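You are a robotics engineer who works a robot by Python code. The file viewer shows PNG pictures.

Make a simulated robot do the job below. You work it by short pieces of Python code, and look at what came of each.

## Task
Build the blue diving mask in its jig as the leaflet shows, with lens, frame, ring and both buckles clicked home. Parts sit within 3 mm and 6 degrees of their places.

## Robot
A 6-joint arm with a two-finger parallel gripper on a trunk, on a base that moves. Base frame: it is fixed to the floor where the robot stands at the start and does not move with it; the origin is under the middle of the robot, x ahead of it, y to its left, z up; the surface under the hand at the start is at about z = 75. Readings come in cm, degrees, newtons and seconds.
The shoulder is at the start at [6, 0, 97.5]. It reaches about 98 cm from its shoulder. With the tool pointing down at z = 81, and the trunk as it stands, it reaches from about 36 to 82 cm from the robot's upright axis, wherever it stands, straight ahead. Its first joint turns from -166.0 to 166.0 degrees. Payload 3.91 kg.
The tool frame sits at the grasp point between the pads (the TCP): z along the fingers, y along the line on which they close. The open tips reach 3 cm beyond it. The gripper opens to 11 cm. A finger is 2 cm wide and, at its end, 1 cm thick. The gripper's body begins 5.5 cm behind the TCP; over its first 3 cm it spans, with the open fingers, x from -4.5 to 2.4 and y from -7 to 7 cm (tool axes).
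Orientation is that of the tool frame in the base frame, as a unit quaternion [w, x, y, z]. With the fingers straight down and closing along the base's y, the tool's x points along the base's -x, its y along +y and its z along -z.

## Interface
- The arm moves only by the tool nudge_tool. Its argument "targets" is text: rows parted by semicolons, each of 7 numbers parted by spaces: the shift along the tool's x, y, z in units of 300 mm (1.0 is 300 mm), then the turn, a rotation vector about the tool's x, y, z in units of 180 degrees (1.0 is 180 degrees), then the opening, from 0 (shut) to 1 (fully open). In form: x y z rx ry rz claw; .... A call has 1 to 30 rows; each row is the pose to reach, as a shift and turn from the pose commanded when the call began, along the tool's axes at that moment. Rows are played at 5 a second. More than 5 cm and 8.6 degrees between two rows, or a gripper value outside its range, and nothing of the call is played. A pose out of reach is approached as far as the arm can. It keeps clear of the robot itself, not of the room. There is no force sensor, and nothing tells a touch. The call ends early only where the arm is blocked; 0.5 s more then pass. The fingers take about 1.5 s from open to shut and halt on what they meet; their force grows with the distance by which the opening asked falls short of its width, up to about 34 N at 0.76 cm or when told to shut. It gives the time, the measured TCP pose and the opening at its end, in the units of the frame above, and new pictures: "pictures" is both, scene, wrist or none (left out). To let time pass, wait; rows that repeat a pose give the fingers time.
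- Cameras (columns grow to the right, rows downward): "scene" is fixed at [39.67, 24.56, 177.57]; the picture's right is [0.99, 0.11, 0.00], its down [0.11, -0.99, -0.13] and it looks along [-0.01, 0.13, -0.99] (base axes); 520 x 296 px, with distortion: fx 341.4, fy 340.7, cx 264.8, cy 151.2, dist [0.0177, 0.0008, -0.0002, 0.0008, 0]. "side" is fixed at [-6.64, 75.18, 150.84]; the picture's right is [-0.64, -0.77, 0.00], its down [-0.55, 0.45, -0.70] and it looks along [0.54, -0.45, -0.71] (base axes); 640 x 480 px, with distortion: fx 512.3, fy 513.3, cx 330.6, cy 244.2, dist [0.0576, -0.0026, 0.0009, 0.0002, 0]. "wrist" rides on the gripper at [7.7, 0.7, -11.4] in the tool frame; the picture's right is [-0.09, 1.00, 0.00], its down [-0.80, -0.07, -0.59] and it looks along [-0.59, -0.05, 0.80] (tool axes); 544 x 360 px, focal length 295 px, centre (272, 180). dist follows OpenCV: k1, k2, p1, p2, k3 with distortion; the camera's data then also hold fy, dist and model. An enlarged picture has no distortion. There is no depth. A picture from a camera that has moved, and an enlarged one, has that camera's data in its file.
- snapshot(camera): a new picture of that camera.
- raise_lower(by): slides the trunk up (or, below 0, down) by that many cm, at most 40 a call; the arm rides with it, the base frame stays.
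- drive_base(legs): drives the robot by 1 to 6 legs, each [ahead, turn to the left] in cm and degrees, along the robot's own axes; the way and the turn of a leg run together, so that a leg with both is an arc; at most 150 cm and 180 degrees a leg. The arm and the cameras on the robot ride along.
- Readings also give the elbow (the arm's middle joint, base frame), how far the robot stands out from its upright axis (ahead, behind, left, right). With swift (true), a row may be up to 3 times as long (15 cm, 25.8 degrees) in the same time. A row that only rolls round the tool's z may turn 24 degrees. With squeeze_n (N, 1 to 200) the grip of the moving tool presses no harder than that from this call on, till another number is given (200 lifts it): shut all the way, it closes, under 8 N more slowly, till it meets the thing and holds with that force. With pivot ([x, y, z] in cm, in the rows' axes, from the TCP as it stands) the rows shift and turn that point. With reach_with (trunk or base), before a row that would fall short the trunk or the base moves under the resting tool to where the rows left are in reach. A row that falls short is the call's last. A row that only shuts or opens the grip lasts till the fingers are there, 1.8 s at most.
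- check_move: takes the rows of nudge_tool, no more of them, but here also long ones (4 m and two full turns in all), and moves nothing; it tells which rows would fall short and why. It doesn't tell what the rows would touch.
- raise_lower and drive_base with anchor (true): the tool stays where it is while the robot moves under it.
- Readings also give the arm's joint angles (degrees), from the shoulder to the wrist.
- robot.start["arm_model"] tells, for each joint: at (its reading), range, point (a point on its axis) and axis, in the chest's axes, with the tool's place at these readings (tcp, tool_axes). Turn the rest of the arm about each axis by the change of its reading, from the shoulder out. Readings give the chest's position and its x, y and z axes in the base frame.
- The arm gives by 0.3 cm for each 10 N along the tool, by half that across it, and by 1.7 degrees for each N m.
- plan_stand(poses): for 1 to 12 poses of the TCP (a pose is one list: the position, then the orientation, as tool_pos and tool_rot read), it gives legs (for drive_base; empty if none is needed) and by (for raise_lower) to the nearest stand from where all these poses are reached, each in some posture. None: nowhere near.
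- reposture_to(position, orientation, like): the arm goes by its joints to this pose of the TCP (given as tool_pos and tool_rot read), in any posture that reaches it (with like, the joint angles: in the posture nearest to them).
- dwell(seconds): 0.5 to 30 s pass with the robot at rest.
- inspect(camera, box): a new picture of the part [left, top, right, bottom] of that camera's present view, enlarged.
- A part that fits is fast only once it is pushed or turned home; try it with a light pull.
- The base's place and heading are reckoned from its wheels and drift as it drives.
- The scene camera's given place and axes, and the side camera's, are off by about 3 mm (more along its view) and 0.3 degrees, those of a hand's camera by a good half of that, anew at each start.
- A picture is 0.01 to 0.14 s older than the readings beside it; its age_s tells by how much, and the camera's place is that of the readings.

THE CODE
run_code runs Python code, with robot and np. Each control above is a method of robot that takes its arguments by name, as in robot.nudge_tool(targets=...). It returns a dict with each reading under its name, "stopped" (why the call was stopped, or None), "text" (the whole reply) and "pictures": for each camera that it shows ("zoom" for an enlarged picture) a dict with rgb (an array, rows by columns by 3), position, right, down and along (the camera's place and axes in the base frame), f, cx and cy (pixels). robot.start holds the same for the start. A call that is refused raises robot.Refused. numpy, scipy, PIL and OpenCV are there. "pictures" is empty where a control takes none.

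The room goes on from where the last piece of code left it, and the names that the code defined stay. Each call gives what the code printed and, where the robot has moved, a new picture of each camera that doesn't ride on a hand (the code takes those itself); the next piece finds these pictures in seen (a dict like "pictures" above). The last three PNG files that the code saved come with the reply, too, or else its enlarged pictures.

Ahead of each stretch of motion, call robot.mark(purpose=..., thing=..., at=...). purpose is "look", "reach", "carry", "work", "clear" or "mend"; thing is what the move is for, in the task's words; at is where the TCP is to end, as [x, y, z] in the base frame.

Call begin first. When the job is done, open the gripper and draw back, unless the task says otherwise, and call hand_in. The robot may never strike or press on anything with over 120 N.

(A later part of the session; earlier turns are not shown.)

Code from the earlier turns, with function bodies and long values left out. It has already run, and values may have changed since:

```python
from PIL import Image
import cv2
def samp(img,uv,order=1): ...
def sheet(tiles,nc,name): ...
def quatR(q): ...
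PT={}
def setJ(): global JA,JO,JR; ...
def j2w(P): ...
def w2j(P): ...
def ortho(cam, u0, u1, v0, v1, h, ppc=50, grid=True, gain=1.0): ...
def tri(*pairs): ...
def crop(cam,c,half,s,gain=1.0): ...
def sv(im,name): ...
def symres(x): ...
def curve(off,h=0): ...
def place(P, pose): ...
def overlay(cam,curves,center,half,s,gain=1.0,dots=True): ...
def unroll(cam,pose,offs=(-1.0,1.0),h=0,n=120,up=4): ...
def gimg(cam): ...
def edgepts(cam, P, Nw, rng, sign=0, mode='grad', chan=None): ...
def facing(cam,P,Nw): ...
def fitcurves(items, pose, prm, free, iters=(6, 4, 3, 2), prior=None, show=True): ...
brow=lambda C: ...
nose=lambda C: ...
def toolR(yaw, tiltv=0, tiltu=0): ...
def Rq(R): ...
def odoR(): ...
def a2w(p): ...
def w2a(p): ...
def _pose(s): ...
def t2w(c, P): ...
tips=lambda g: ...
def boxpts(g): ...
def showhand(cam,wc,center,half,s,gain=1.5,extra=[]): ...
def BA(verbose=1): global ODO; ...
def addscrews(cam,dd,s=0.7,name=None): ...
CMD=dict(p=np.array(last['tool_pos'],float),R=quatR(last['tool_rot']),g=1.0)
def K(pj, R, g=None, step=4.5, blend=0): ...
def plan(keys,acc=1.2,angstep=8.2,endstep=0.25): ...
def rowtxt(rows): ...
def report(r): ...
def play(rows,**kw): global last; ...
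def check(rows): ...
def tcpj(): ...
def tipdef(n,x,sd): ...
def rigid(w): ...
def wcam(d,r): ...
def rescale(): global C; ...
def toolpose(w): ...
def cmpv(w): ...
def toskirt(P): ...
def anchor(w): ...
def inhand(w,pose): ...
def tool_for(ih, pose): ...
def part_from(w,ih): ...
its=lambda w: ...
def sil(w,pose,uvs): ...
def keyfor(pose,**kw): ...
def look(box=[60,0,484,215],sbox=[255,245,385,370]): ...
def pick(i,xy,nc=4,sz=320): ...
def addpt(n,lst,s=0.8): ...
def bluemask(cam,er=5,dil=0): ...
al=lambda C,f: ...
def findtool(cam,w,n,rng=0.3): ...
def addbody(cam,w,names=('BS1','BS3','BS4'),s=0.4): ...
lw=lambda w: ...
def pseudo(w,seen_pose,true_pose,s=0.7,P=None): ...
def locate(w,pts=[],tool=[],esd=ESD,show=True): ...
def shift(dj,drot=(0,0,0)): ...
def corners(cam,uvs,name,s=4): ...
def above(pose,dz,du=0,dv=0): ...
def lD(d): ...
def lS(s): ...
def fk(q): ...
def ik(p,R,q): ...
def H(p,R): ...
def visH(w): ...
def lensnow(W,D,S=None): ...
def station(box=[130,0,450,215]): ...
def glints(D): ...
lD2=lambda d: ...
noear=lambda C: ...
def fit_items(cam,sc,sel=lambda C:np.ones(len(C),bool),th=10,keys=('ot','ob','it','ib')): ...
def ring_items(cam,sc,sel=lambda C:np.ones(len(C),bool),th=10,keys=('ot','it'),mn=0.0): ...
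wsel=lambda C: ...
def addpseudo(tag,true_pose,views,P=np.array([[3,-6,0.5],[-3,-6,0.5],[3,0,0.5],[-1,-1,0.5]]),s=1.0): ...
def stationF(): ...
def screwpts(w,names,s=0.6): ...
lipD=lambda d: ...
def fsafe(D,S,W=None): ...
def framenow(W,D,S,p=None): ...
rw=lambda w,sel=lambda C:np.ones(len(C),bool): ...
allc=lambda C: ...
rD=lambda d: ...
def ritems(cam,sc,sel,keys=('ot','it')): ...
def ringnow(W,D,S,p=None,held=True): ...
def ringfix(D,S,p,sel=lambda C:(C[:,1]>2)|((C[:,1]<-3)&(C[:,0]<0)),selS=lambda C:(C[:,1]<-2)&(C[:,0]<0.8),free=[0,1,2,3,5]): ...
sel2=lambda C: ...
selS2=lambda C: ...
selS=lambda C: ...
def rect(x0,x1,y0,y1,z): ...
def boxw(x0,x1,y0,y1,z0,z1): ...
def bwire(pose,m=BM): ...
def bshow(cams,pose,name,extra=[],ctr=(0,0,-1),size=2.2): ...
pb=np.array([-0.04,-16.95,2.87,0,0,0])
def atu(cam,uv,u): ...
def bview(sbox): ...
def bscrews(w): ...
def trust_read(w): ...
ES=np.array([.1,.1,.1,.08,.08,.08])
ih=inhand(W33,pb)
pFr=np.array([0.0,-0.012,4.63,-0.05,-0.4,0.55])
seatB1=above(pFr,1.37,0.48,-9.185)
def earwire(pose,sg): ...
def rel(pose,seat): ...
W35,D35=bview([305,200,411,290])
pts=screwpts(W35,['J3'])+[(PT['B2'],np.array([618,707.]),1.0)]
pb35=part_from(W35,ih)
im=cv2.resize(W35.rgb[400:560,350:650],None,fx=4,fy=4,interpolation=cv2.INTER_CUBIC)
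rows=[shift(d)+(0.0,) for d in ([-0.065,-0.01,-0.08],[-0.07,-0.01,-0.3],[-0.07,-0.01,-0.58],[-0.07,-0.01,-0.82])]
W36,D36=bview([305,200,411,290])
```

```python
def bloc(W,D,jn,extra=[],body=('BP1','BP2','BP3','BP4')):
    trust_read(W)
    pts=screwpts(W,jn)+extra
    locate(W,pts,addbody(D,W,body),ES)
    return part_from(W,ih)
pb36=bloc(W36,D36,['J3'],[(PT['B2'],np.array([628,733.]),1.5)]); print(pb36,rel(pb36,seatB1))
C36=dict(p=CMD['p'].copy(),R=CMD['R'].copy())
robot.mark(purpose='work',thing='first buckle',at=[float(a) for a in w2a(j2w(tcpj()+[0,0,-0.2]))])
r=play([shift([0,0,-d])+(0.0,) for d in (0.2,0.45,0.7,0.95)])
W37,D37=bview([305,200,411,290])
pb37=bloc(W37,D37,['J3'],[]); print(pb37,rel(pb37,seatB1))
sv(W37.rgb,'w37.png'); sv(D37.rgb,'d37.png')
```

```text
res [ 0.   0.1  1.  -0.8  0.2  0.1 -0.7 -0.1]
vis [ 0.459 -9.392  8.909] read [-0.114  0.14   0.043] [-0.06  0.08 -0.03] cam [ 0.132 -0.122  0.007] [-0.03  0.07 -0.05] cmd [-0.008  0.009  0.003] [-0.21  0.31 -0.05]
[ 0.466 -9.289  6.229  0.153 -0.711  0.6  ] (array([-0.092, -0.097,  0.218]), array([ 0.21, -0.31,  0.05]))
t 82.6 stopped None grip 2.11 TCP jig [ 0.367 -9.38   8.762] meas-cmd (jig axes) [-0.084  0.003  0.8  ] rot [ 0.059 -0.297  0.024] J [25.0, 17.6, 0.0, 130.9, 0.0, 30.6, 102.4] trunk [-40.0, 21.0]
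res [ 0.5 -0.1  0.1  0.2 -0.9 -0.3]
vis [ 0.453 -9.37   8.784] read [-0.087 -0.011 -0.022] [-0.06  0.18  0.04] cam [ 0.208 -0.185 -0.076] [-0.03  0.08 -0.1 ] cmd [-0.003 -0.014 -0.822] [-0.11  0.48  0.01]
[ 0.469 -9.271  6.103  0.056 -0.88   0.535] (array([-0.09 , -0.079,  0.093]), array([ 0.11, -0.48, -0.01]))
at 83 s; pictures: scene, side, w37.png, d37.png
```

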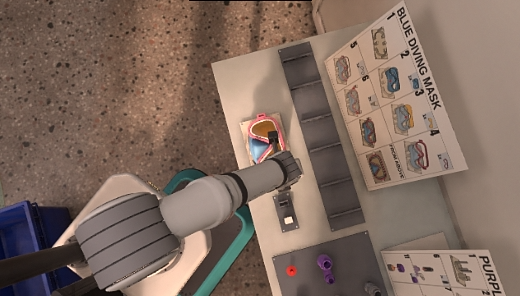

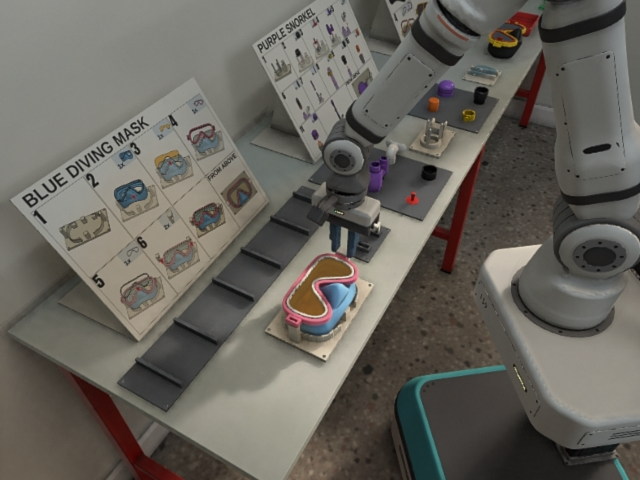

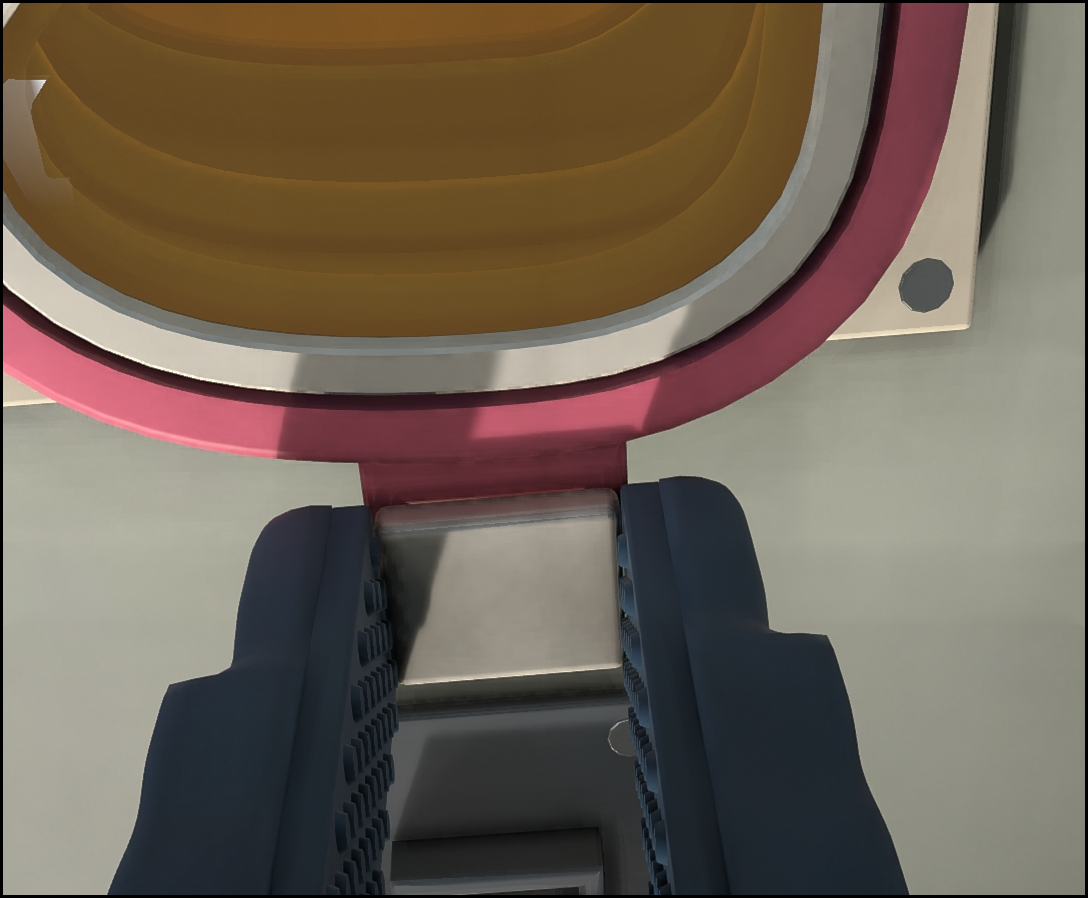

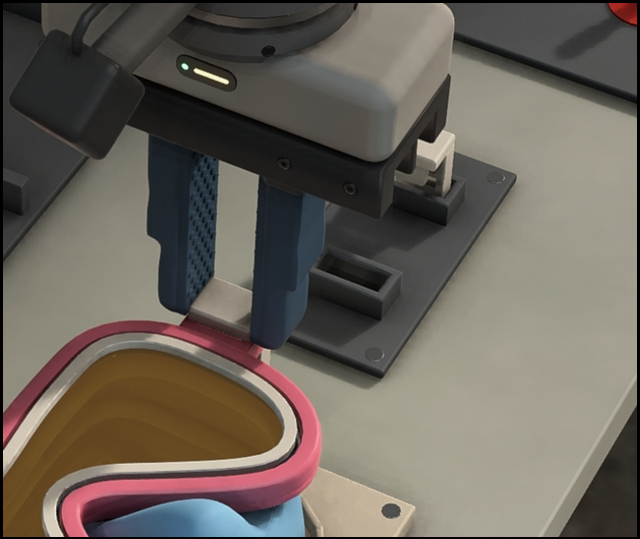

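```python
bshow([W36,D36,W37,D37],pb37,'b.png',extra=earwire(pFr,-1),ctr=(0,0.5,-0.4),size=1.6)
t=[]
for D_ in (D36,D37):
    t.append(np.clip(cv2.resize(D_.rgb[265:385,165:305],None,fx=5,fy=5,interpolation=cv2.INTER_CUBIC)*1.5,0,255).astype(np.uint8))
sv(np.hstack(t),'c.png')
t=[]
for W_ in (W36,W37):
    t.append(np.clip(cv2.resize(W_.rgb[425:545,350:650],None,fx=4,fy=4,interpolation=cv2.INTER_CUBIC)*1.8,0,255).astype(np.uint8))
sv(np.vstack(t),'d.png')
def dshift(A,B,box):
    x0,y0,x1,y1=box
    a=cv2.cvtColor(A.rgb,cv2.COLOR_RGB2GRAY).astype(np.float32)[y0:y1,x0:x1]; b=cv2.cvtColor(B.rgb,cv2.COLOR_RGB2GRAY).astype(np.float32)[y0:y1,x0:x1]
    M=np.eye(2,3,dtype=np.float32)
    try:
        cc,M=cv2.findTransformECC(a,b,M,cv2.MOTION_TRANSLATION,(3,200,1e-6),None,3)
        return M[:,2].round(2),round(cc,3)
    except Exception as e: return None
for nm,box in dict(rimL=(40,325,170,390),rimR=(250,370,325,470),nose=(30,460,150,535),plate=(350,330,420,385),body=(170,40,370,200),jig=(360,490,420,535)).items(): print(nm,dshift(D36,D37,box))
P=j2w([0.5,-9,5.6]); print([ (D37.proj(P+JR@e)-D37.proj(P)).round(1) for e in np.eye(3)])
```

```text
rimL (array([ 0.43, -1.  ], dtype=float32), 0.987)
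rimR (array([ 0.73, -1.67], dtype=float32), 0.994)
nose (array([ 1.04, -3.17], dtype=float32), 0.995)
plate (array([-0.01,  0.03], dtype=float32), 1.0)
body (array([0.12, 4.6 ], dtype=float32), 0.999)
jig (array([-0.03, -0.  ], dtype=float32), 1.0)
[array([-28.2, -11.2]), array([-15.1,  20.5]), array([  0.5, -22.3])]
at 83 s; pictures: b.png, c.png, d.png
```

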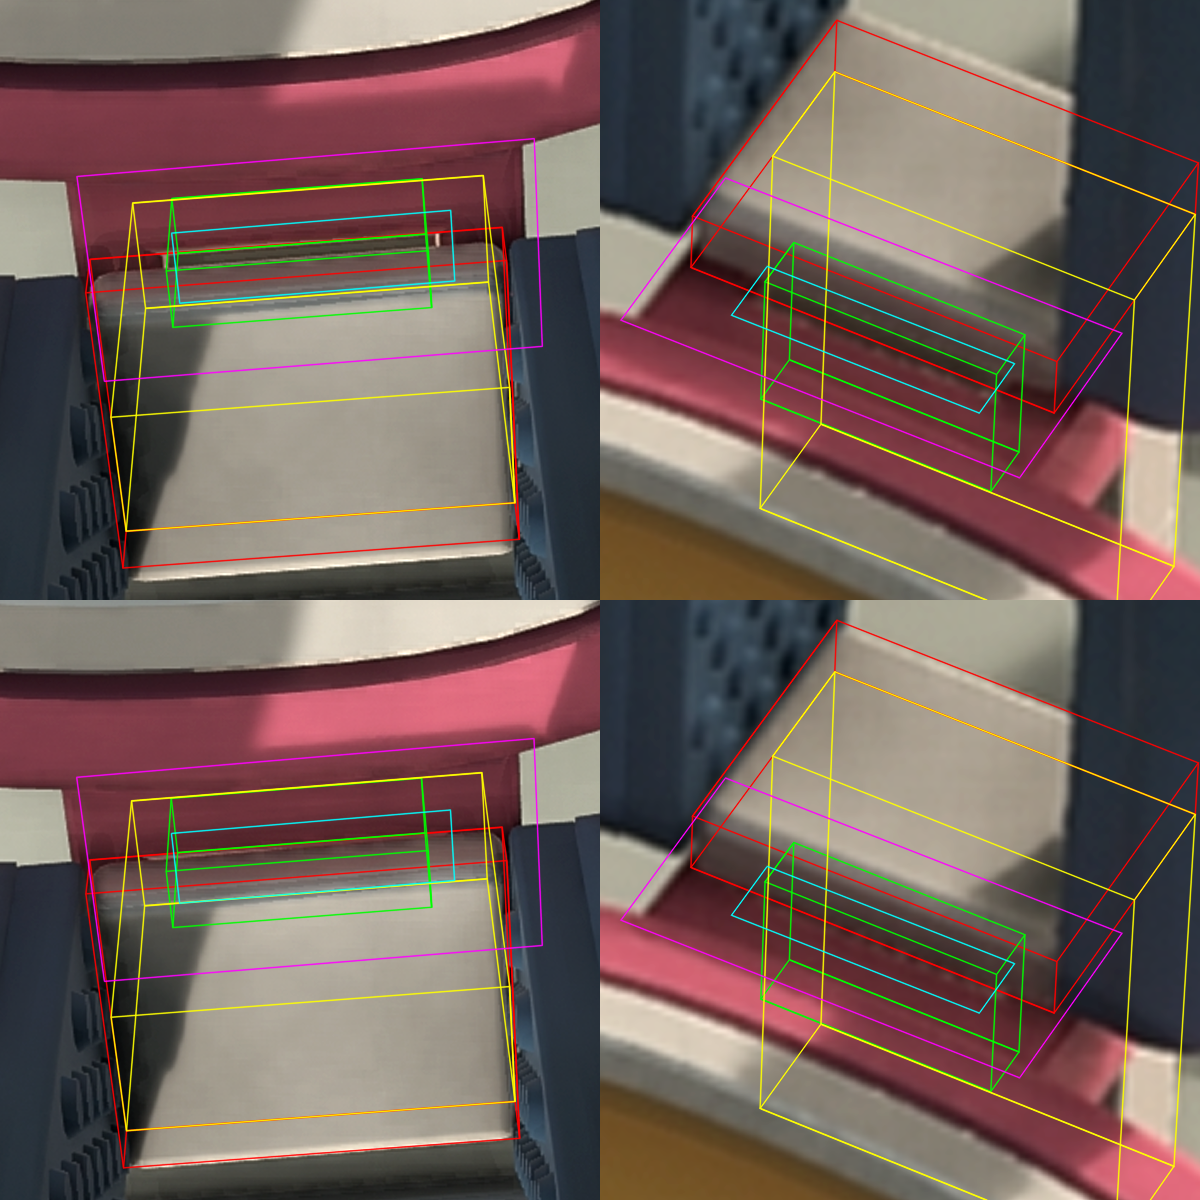

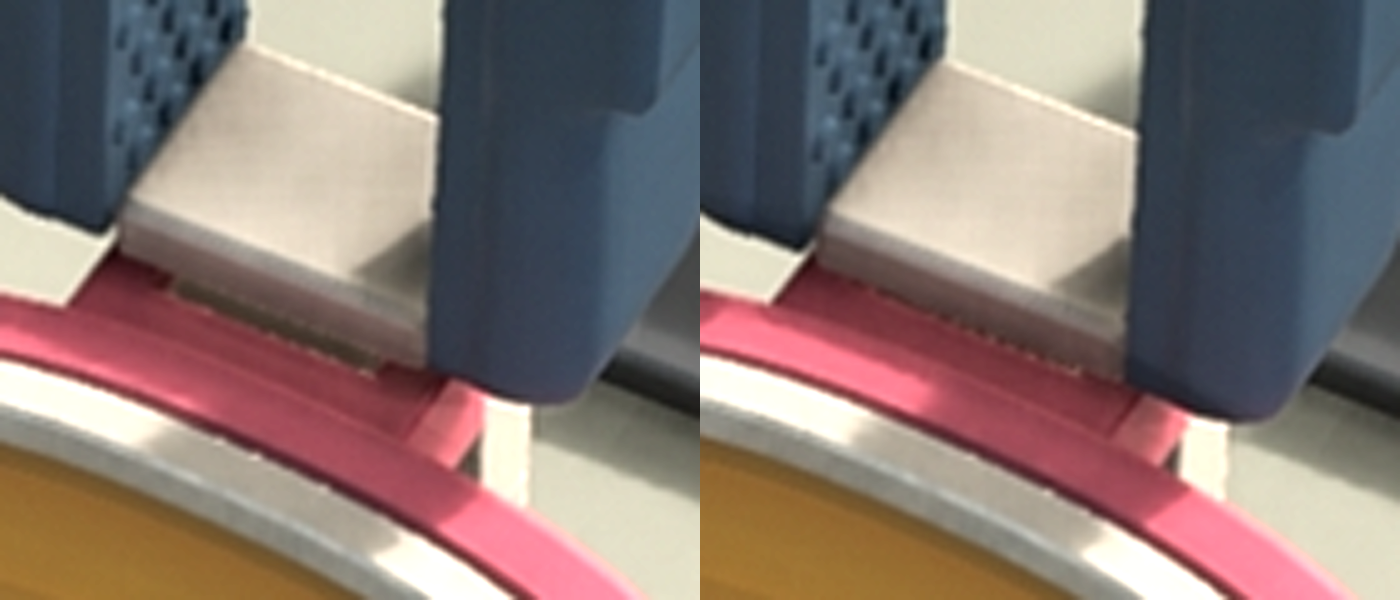

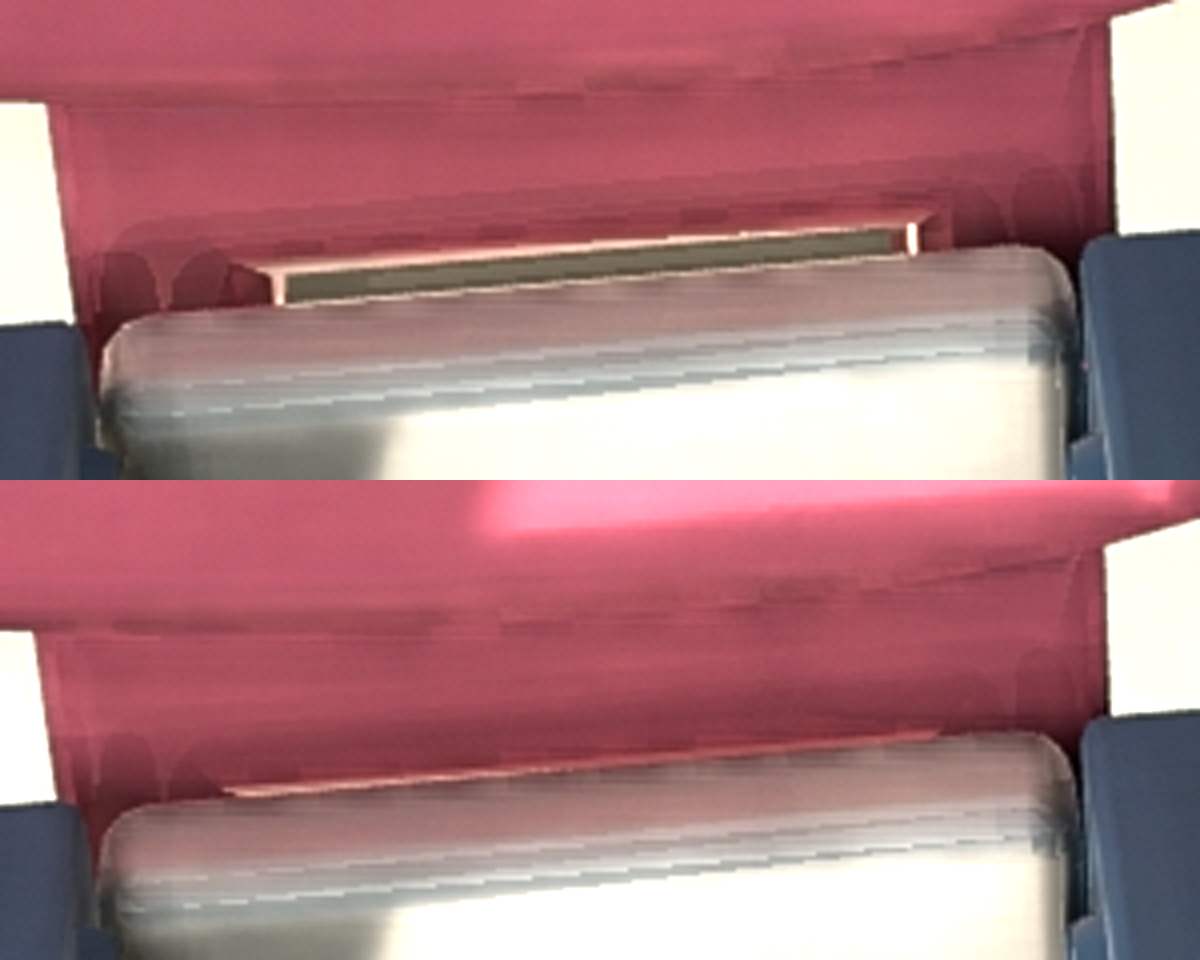

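```python
r=play([shift([0,0,d])+(0.0,) for d in (0.35,0.7,0.92,1.08)])
W38,D38=bview([305,200,411,290])
for nm,box in dict(rimL=(40,325,170,390),rimR=(250,370,325,470),nose=(30,460,150,535),plate=(350,330,420,385),body=(170,40,370,200),jig=(360,490,420,535)).items(): print(nm,dshift(D36,D38,box))
t=[]
for D_ in (D37,D38):
    t.append(np.clip(cv2.resize(D_.rgb[265:385,165:305],None,fx=5,fy=5,interpolation=cv2.INTER_CUBIC)*1.5,0,255).astype(np.uint8))
sv(np.hstack(t),'c.png')
t=[]
for W_ in (W36,W37,W38):
    t.append(np.clip(cv2.resize(W_.rgb[425:545,350:650],None,fx=3,fy=3,interpolation=cv2.INTER_CUBIC)*1.8,0,255).astype(np.uint8))
sv(np.vstack(t),'d.png')
sv(W38.rgb,'w38.png')
```

```text
t 83.8 stopped None grip 2.1 TCP jig [ 0.545 -9.368  8.922] meas-cmd (jig axes) [ 0.095  0.015 -0.12 ] rot [-0.006 -0.203 -0.072] J [24.8, 17.1, 0.0, 130.9, -0.2, 31.3, 102.6] trunk [-40.0, 21.0]
rimL (array([ 0.25, -4.33], dtype=float32), 0.982)
rimR (array([ 0.92, -5.58], dtype=float32), 0.991)
nose (array([ 0.82, -6.84], dtype=float32), 0.997)
plate (array([0.  , 0.01], dtype=float32), 1.0)
body (array([-1.09,  1.5 ], dtype=float32), 0.996)
jig (array([0.  , 0.03], dtype=float32), 1.0)
at 84 s; pictures: scene, side, c.png, d.png, w38.png
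```

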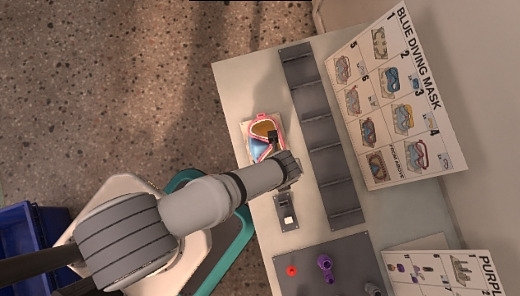

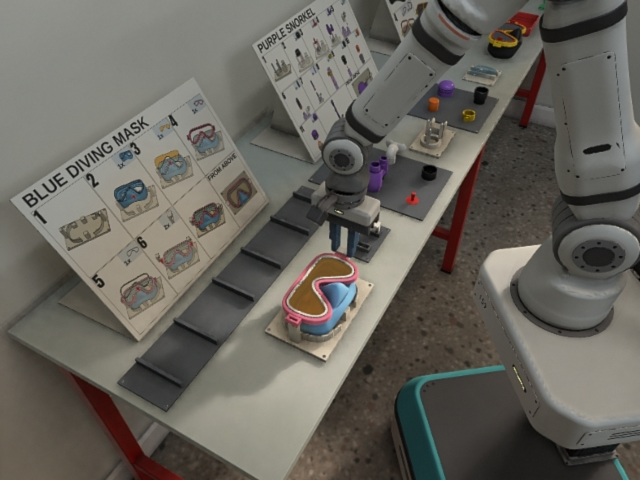

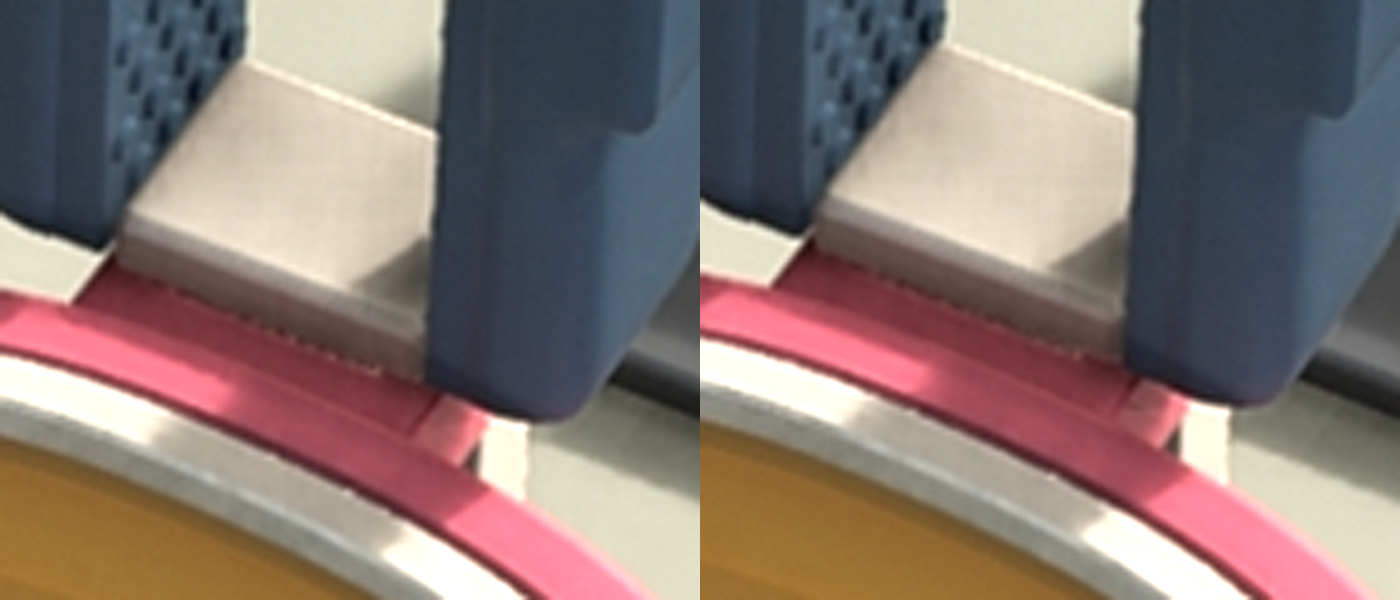

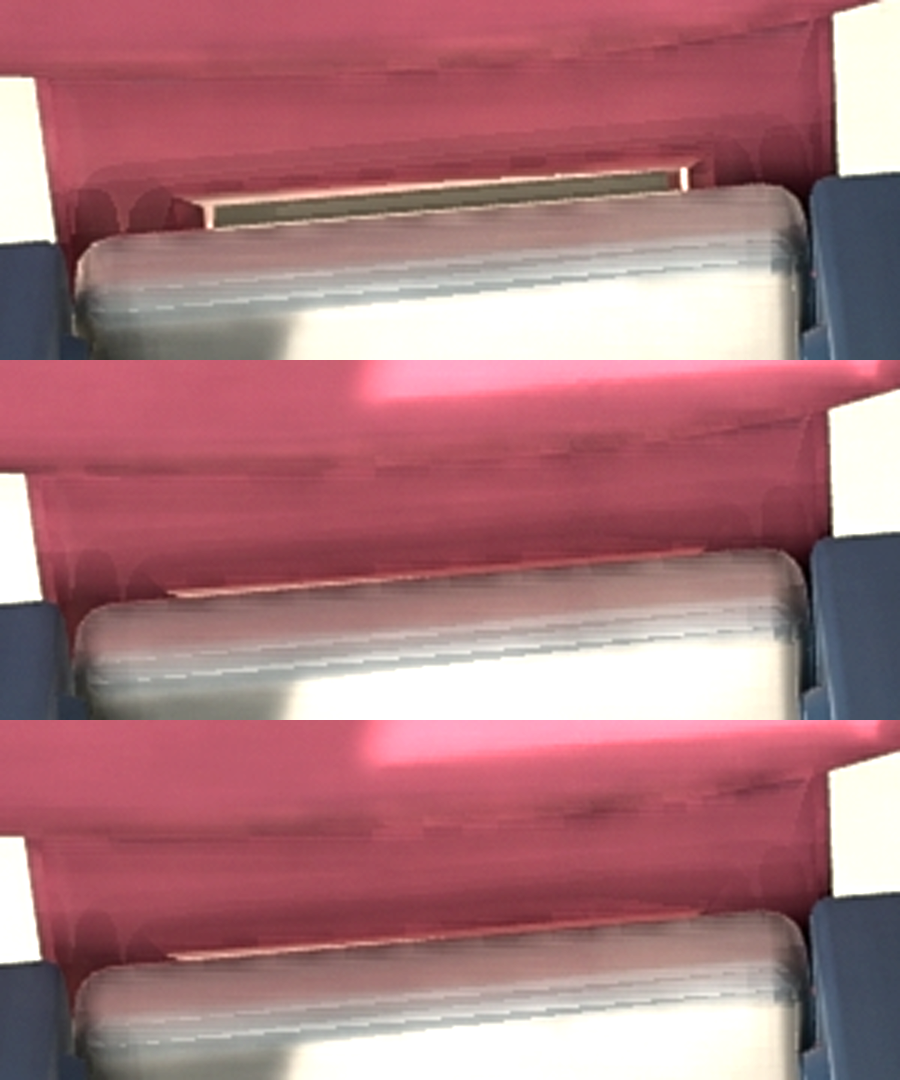

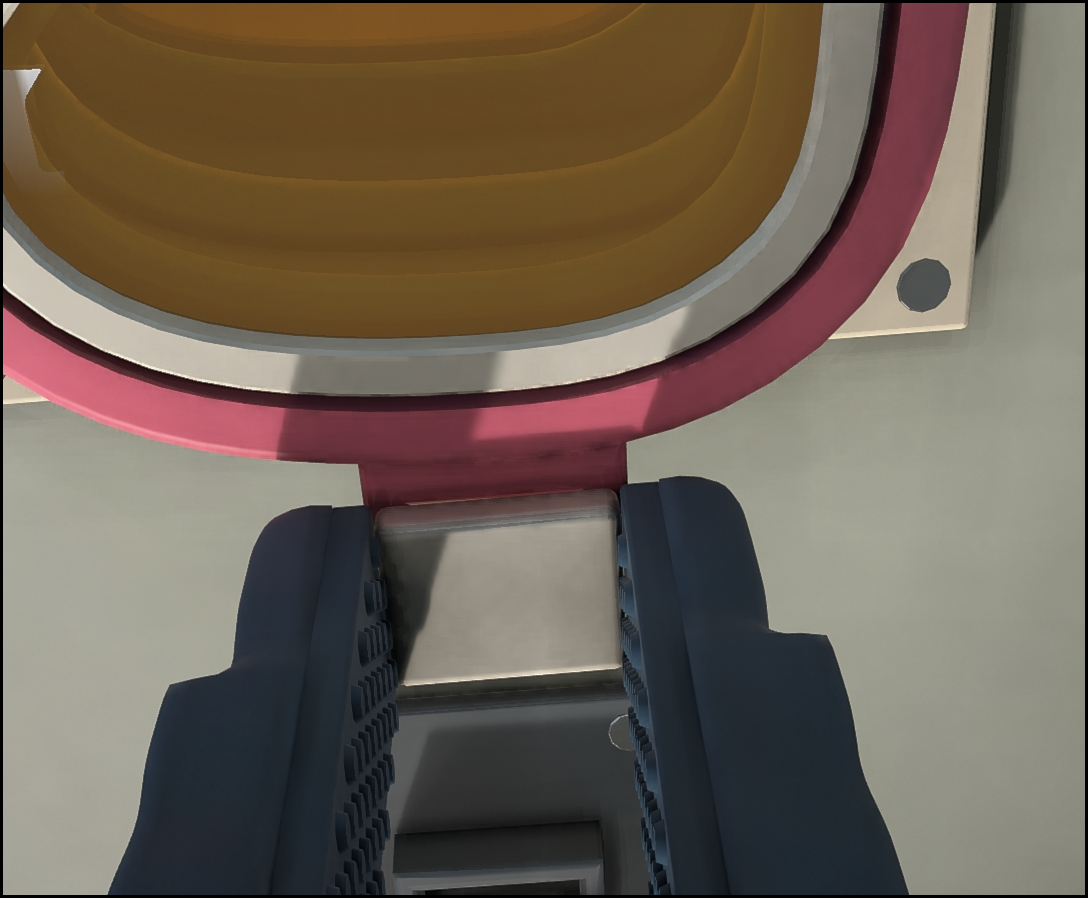

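```python
print(pb)
robot.mark(purpose='work',thing='first buckle',at=[float(a) for a in w2a(j2w(tcpj()+[0,0,-0.4]))])
r=play([shift([0,0,-d])+(0.0,) for d in (0.2,0.4)])
robot.mark(purpose='clear',thing='first buckle',at=[float(a) for a in w2a(j2w(tcpj()))])
r=play([shift([0,0,0])+(0.34,)],squeeze_n=200)
pb2=np.array(pb,float); pb2[1]=-22.17
k_=keyfor(above(pb2,1.4),g=0.34,step=3.0)
robot.mark(purpose='reach',thing='second buckle',at=[float(a) for a in keyfor(pb2)['p']])
t0=tcpj(); Rw=odoR()@CMD['R']
rows=plan([K(t0+[0,-0.3,1.3],Rw,blend=1.0,step=1.5),K(np.array([0.0,-20.5,9.6]),odoR()@k_['R'],blend=2.0),k_])
check(rows)
for p_,R_,g_ in rows: print(w2j(a2w(p_)).round(2),g_)
```

```text
[ -0.04 -16.95   2.87   0.     0.     0.  ]
t 84.4 stopped None grip 2.1 TCP jig [ 0.52  -9.325  8.712] meas-cmd (jig axes) [0.069 0.058 0.07 ] rot [ 0.153 -0.231  0.024] J [24.9, 17.4, 0.0, 131.0, -0.1, 30.7, 102.4] trunk [-40.0, 21.0]
t 85.2 stopped None grip 3.69 TCP jig [ 0.424 -9.296  8.442] meas-cmd (jig axes) [-0.027  0.088 -0.2  ] rot [ 0.153 -0.231  0.024] J [24.9, 17.6, 0.0, 131.1, 0.0, 30.5, 102.3] trunk [-40.0, 21.0]
7 rows; every row is in reach
[ 0.44 -9.73  9.56] 0.34
[  0.38 -11.46   9.89] 0.34
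[  0.26 -14.33   9.8 ] 0.34
[  0.1  -18.     9.68] 0.34
[  0.01 -20.71   8.92] 0.34
[ -0.01 -21.86   7.56] 0.34
[ -0.02 -22.27   6.95] 0.34
at 85 s; pictures: scene, side
```

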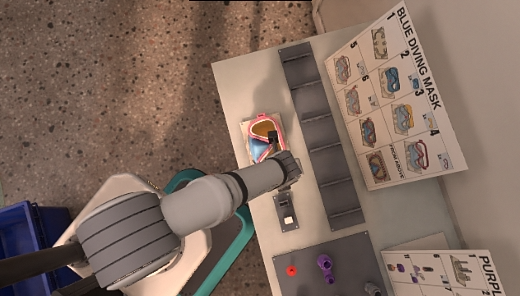

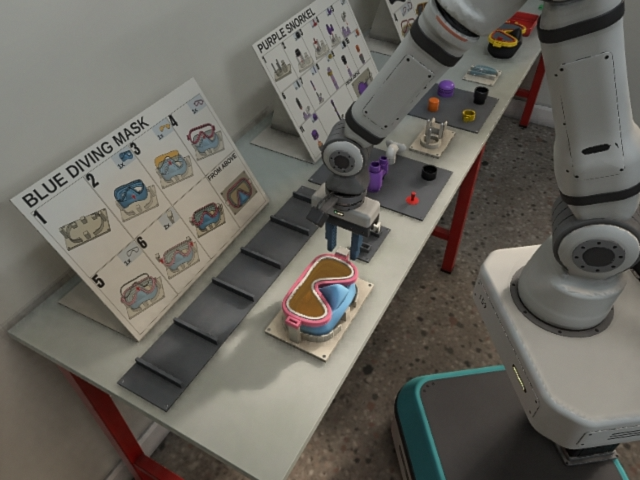

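```python
W39,D39=bview([305,200,411,290])
for nm,box in dict(rimL=(40,335,150,390),rimR=(250,390,325,470),nose=(30,460,150,535),plate=(350,330,420,385),jig=(360,490,420,535)).items(): print(nm,dshift(D36,D39,box))
r=play(rows)
W40,D40=bview([320,175,426,270])
trust_read(W40); print(toolpose(W40)[0])
for n in ['B1','B2','B3','B4']: print(n, W40.proj(PT[n]).round(1))
sv(W39.rgb,'w39.png'); sv(W40.rgb,'w40.png'); sv(D40.rgb,'d40.png')
```

```text
rimL (array([-0.25, -0.34], dtype=float32), 0.853)
rimR (array([-1.26,  0.67], dtype=float32), 0.995)
nose (array([-1.59,  1.88], dtype=float32), 0.94)
plate (array([-0.02,  0.03], dtype=float32), 1.0)
jig (array([0.  , 0.02], dtype=float32), 1.0)
t 87.0 stopped None grip 3.69 TCP jig [  0.029 -22.32    6.712] meas-cmd (jig axes) [ 0.044 -0.054 -0.239] rot [-0.027 -0.031  0.002] J [44.6, 19.0, 0.0, 133.3, 0.3, 27.6, 82.9] trunk [-40.0, 21.0]
[  0.029 -22.32    6.712]
B1 [ 202.3 -341.5]
B2 [ 657.1 -388.6]
B3 [681.6 605.4]
B4 [349.2 631.1]
at 87 s; pictures: scene, side, w39.png, w40.png, d40.png
```

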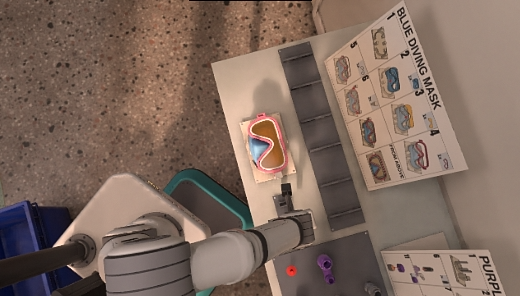

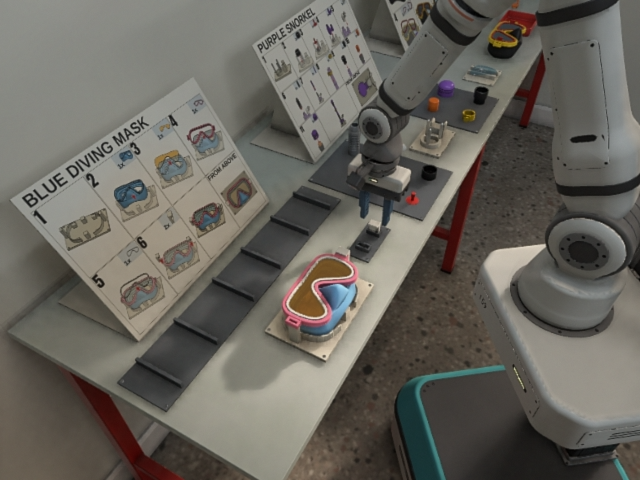

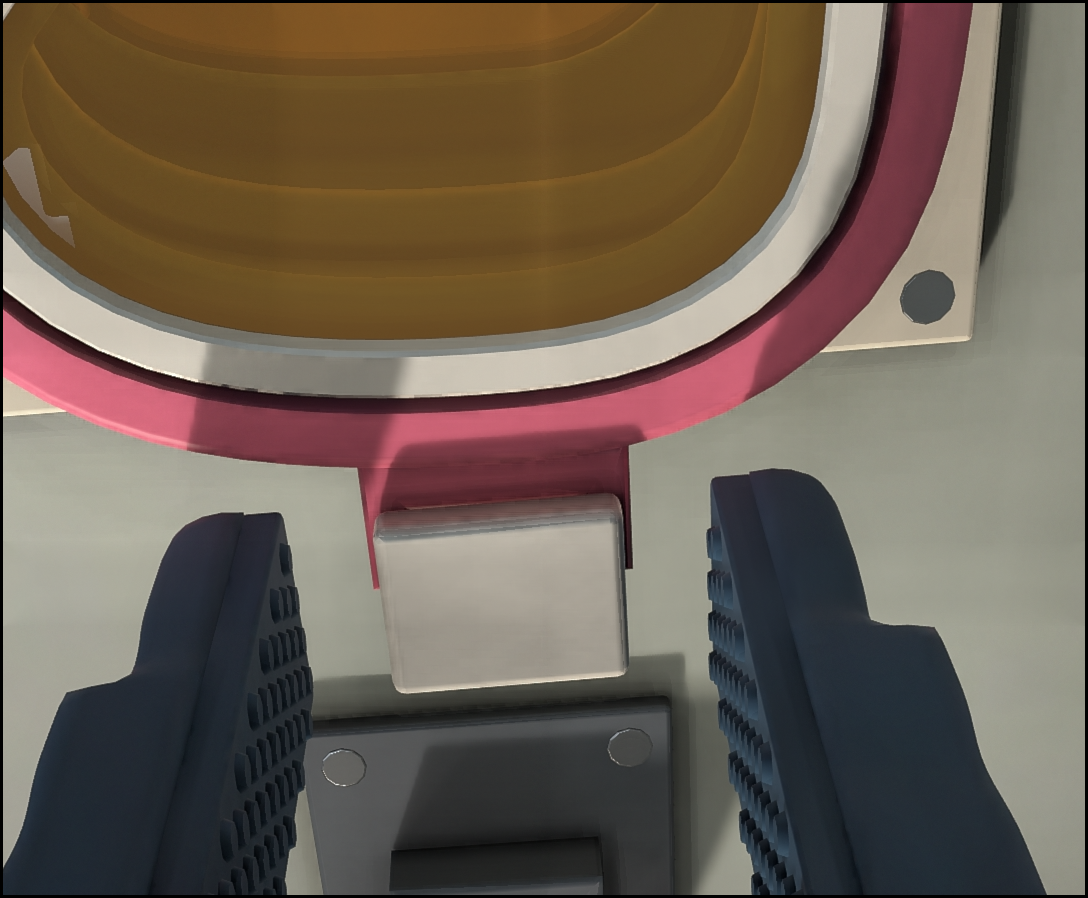

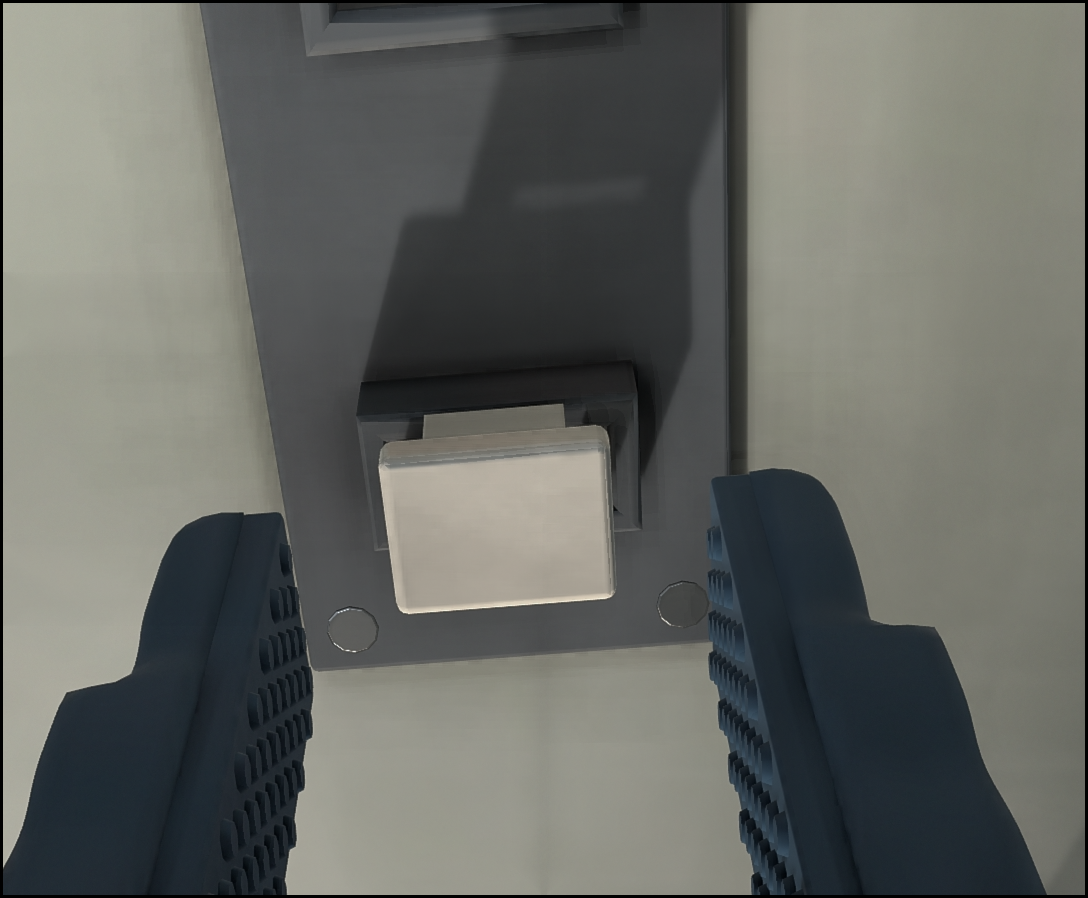

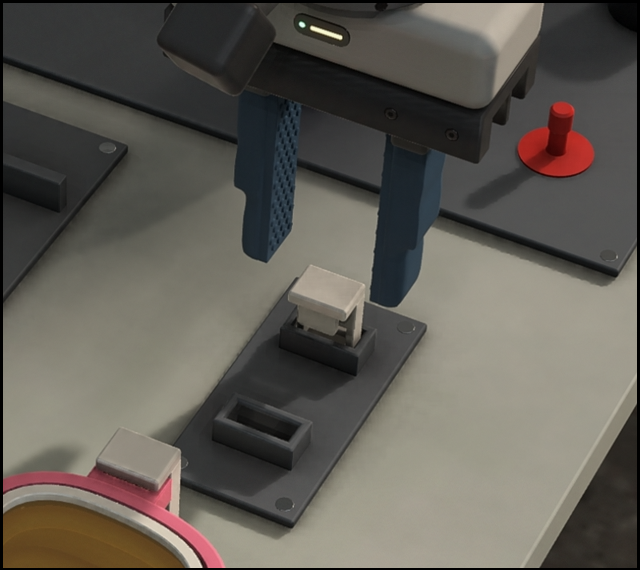

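```python
trust_read(W40)
locate(W40,[(PT['B3'],np.array([683,604.]),0.8),(PT['B4'],np.array([353,629.5]),0.8)],addbody(D40,W40,('BP1','BP2','BP3','BP4')),ES)
print(toolpose(W40)[0], part_from(W40,ih))
bshow([W40,D40],pb2,'b.png',ctr=(0,0,-0.6),size=1.8)
```

```text
res [ 0.9 -0.2 -0.5 -0.1  0.1  0.1 -0.7 -0. ]
vis [ -0.011 -22.294   6.805] read [ 0.04  -0.026 -0.093] [-0.06  0.06 -0.01] cam [ 0.186 -0.024 -0.049] [-0.03  0.04 -0.05] cmd [-0.004  0.028  0.145] [-0.03  0.09 -0.02]
[ -0.011 -22.294   6.805] [ -0.032 -22.197   4.125   0.033  -0.094   0.016]
at 87 s; pictures: b.png
```

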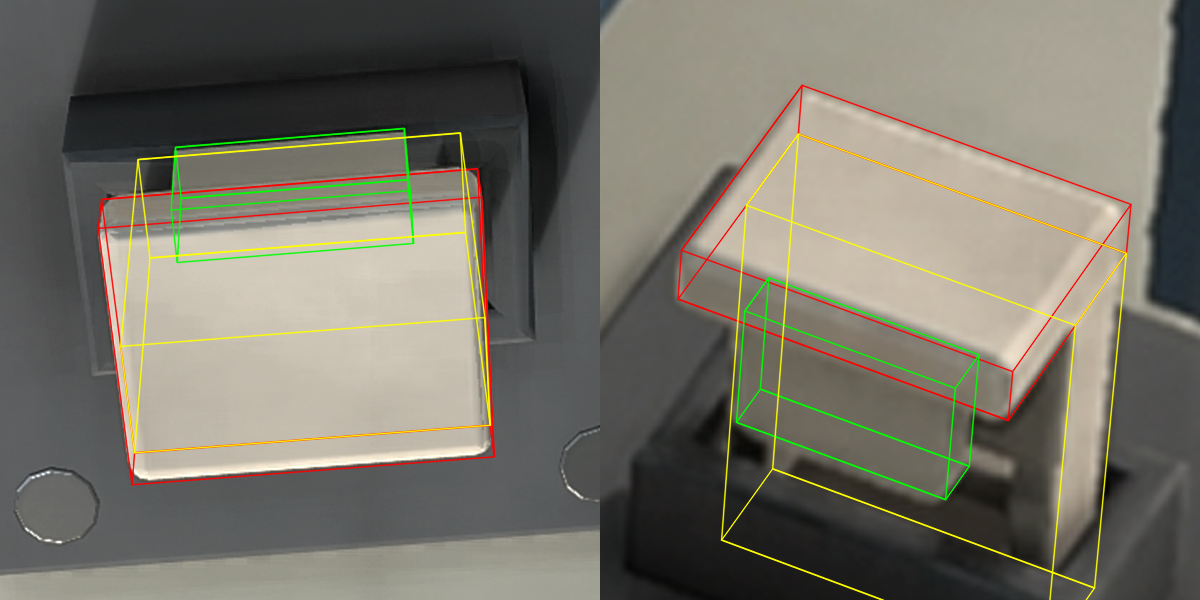

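```python
r=play([shift([-0.005*k,0.01*k,-d])+(g_,) for k,d,g_ in ((0,0.35,0.31),(1,0.8,0.28),(2,1.12,0.26),(2,1.25,0.26))])
W41,D41=bview([320,175,426,270])
trust_read(W41)
for n in ['B3','B4']: print(n, W41.proj(PT[n]).round(1))
locate(W41,[],addbody(D41,W41,('BP1','BP2','BP3','BP4')),ES)
print(toolpose(W41)[0], part_from(W41,ih))
bshow([W41,D41],pb2,'b.png',ctr=(0,0,-0.6),size=1.8)
sv(W41.rgb,'w41.png')
```

```text
t 88.2 stopped None grip 3.4 TCP jig [ -0.048 -22.245   5.782] meas-cmd (jig axes) [-0.023  0.001  0.081] rot [-0.027 -0.031  0.002] J [44.5, 20.7, 0.0, 133.5, 0.2, 25.6, 83.1] trunk [-40.0, 21.0]
B3 [695.5 649.6]
B4 [351.4 675.5]
res [ 0.6 -0.1 -0.6 -0. ]
vis [ -0.039 -22.194   5.714] read [-0.009 -0.051  0.068] [ 0.01  0.02 -0.04] cam [ 0.237 -0.039 -0.202] [-0.   -0.01  0.05] cmd [ 0.014 -0.052 -0.013] [ 0.04  0.05 -0.04]
[ -0.039 -22.194   5.714] [ -0.062 -22.1     3.033  -0.04   -0.046   0.037]
at 88 s; pictures: scene, side, b.png, w41.png
```

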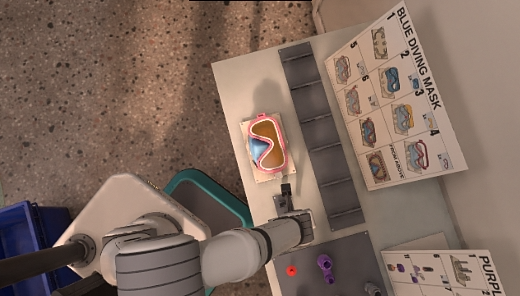

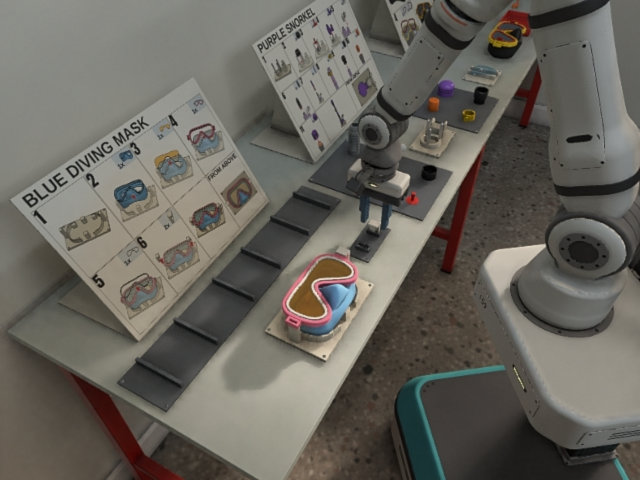

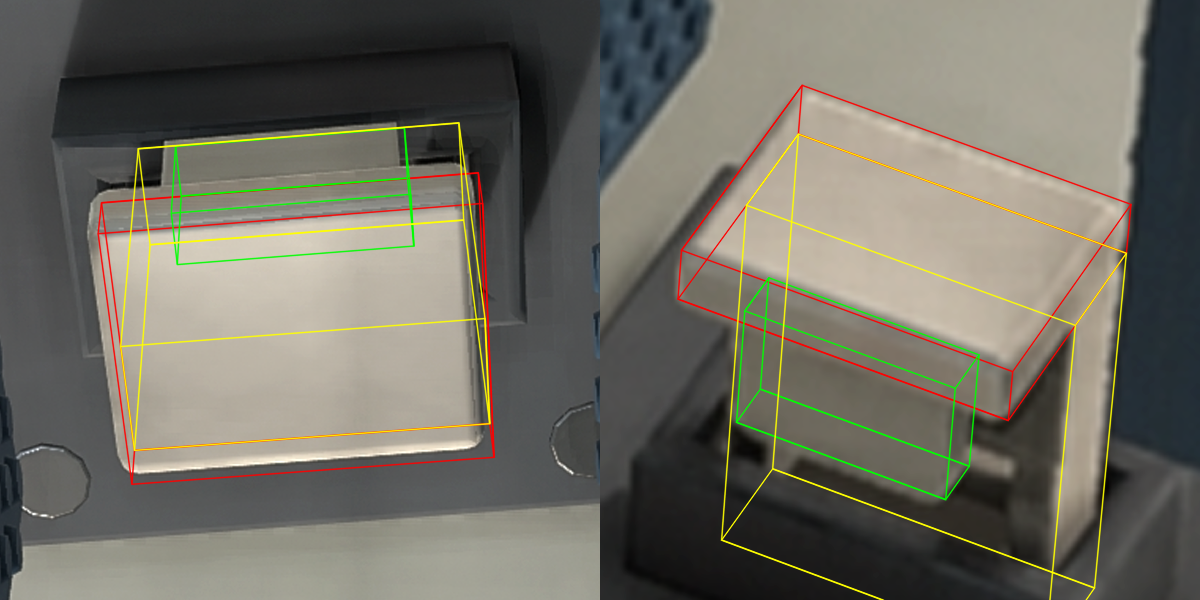

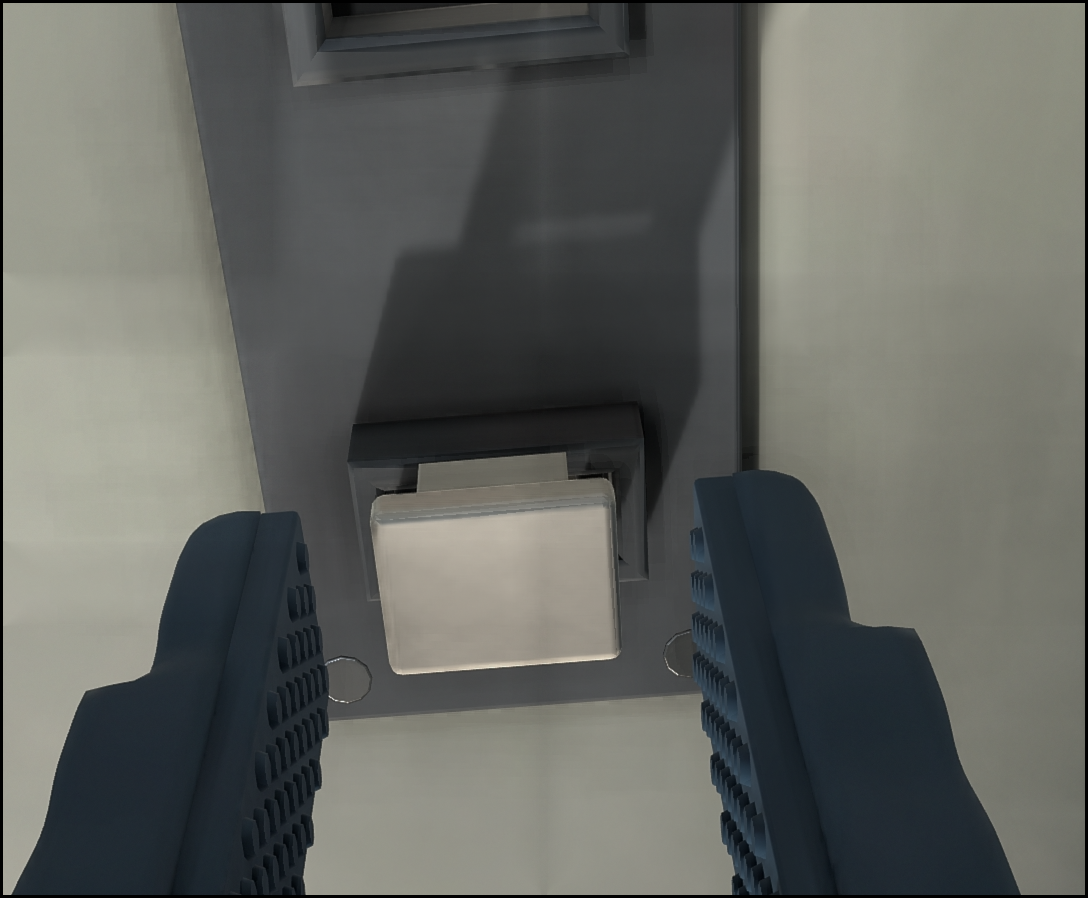

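```python
trust_read(W41)
locate(W41,[(PT['B3'],np.array([690,654.]),1.0),(PT['B4'],np.array([346,679.5]),1.0)],addbody(D41,W41,('BP1','BP2','BP3','BP4')),ES)
v_=part_from(W41,ih); print(v_)
d_=pb2[:3]-v_[:3]; print(d_)
d_=np.clip(d_,-0.2,0.2)
r=play([shift(d_)+(0.24,),shift(d_)+(0.0,)],squeeze_n=28)
W42,D42=bview([320,175,426,270])
trust_read(W42)
locate(W42,[],addbody(D42,W42,('BP1','BP2','BP3','BP4')),ES)
print(toolpose(W42)[0], part_from(W42,ih))
bshow([W42,D42],part_from(W42,ih),'b.png',ctr=(0,0,-0.6),size=1.8)
sv(W42.rgb,'w42.png')
```

```text
res [ 1.3 -0.2 -0.5  0.4  0.2 -0.2 -0.8 -0.3]
vis [  0.    -22.258   5.665] read [-0.048  0.013  0.117] [ 0.04  0.1  -0.07] cam [ 0.198  0.025 -0.153] [0.02 0.08 0.01] cmd [-0.025  0.012  0.035] [ 0.07  0.13 -0.07]
[ -0.019 -22.165   2.984  -0.065  -0.132   0.074]
[-0.021 -0.005 -0.114]
t 89.0 stopped None grip 2.1 TCP jig [ -0.035 -22.239   5.732] meas-cmd (jig axes) [0.011 0.012 0.146] rot [-0.186 -0.002  0.002] J [44.5, 20.8, 0.0, 133.5, 0.1, 25.5, 83.1] trunk [-40.0, 21.0]
res [ 0.6 -0.  -0.6 -0.1]
vis [ -0.03  -22.191   5.664] read [-0.005 -0.048  0.068] [-0.06  0.04 -0.04] cam [ 0.235 -0.037 -0.199] [ 0.07 -0.03  0.05] cmd [-0.016 -0.06  -0.078] [ 0.13  0.04 -0.04]
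[ -0.03  -22.191   5.664] [ -0.053 -22.101   2.983  -0.131  -0.039   0.037]
at 89 s; pictures: scene, side, b.png, w42.png
```

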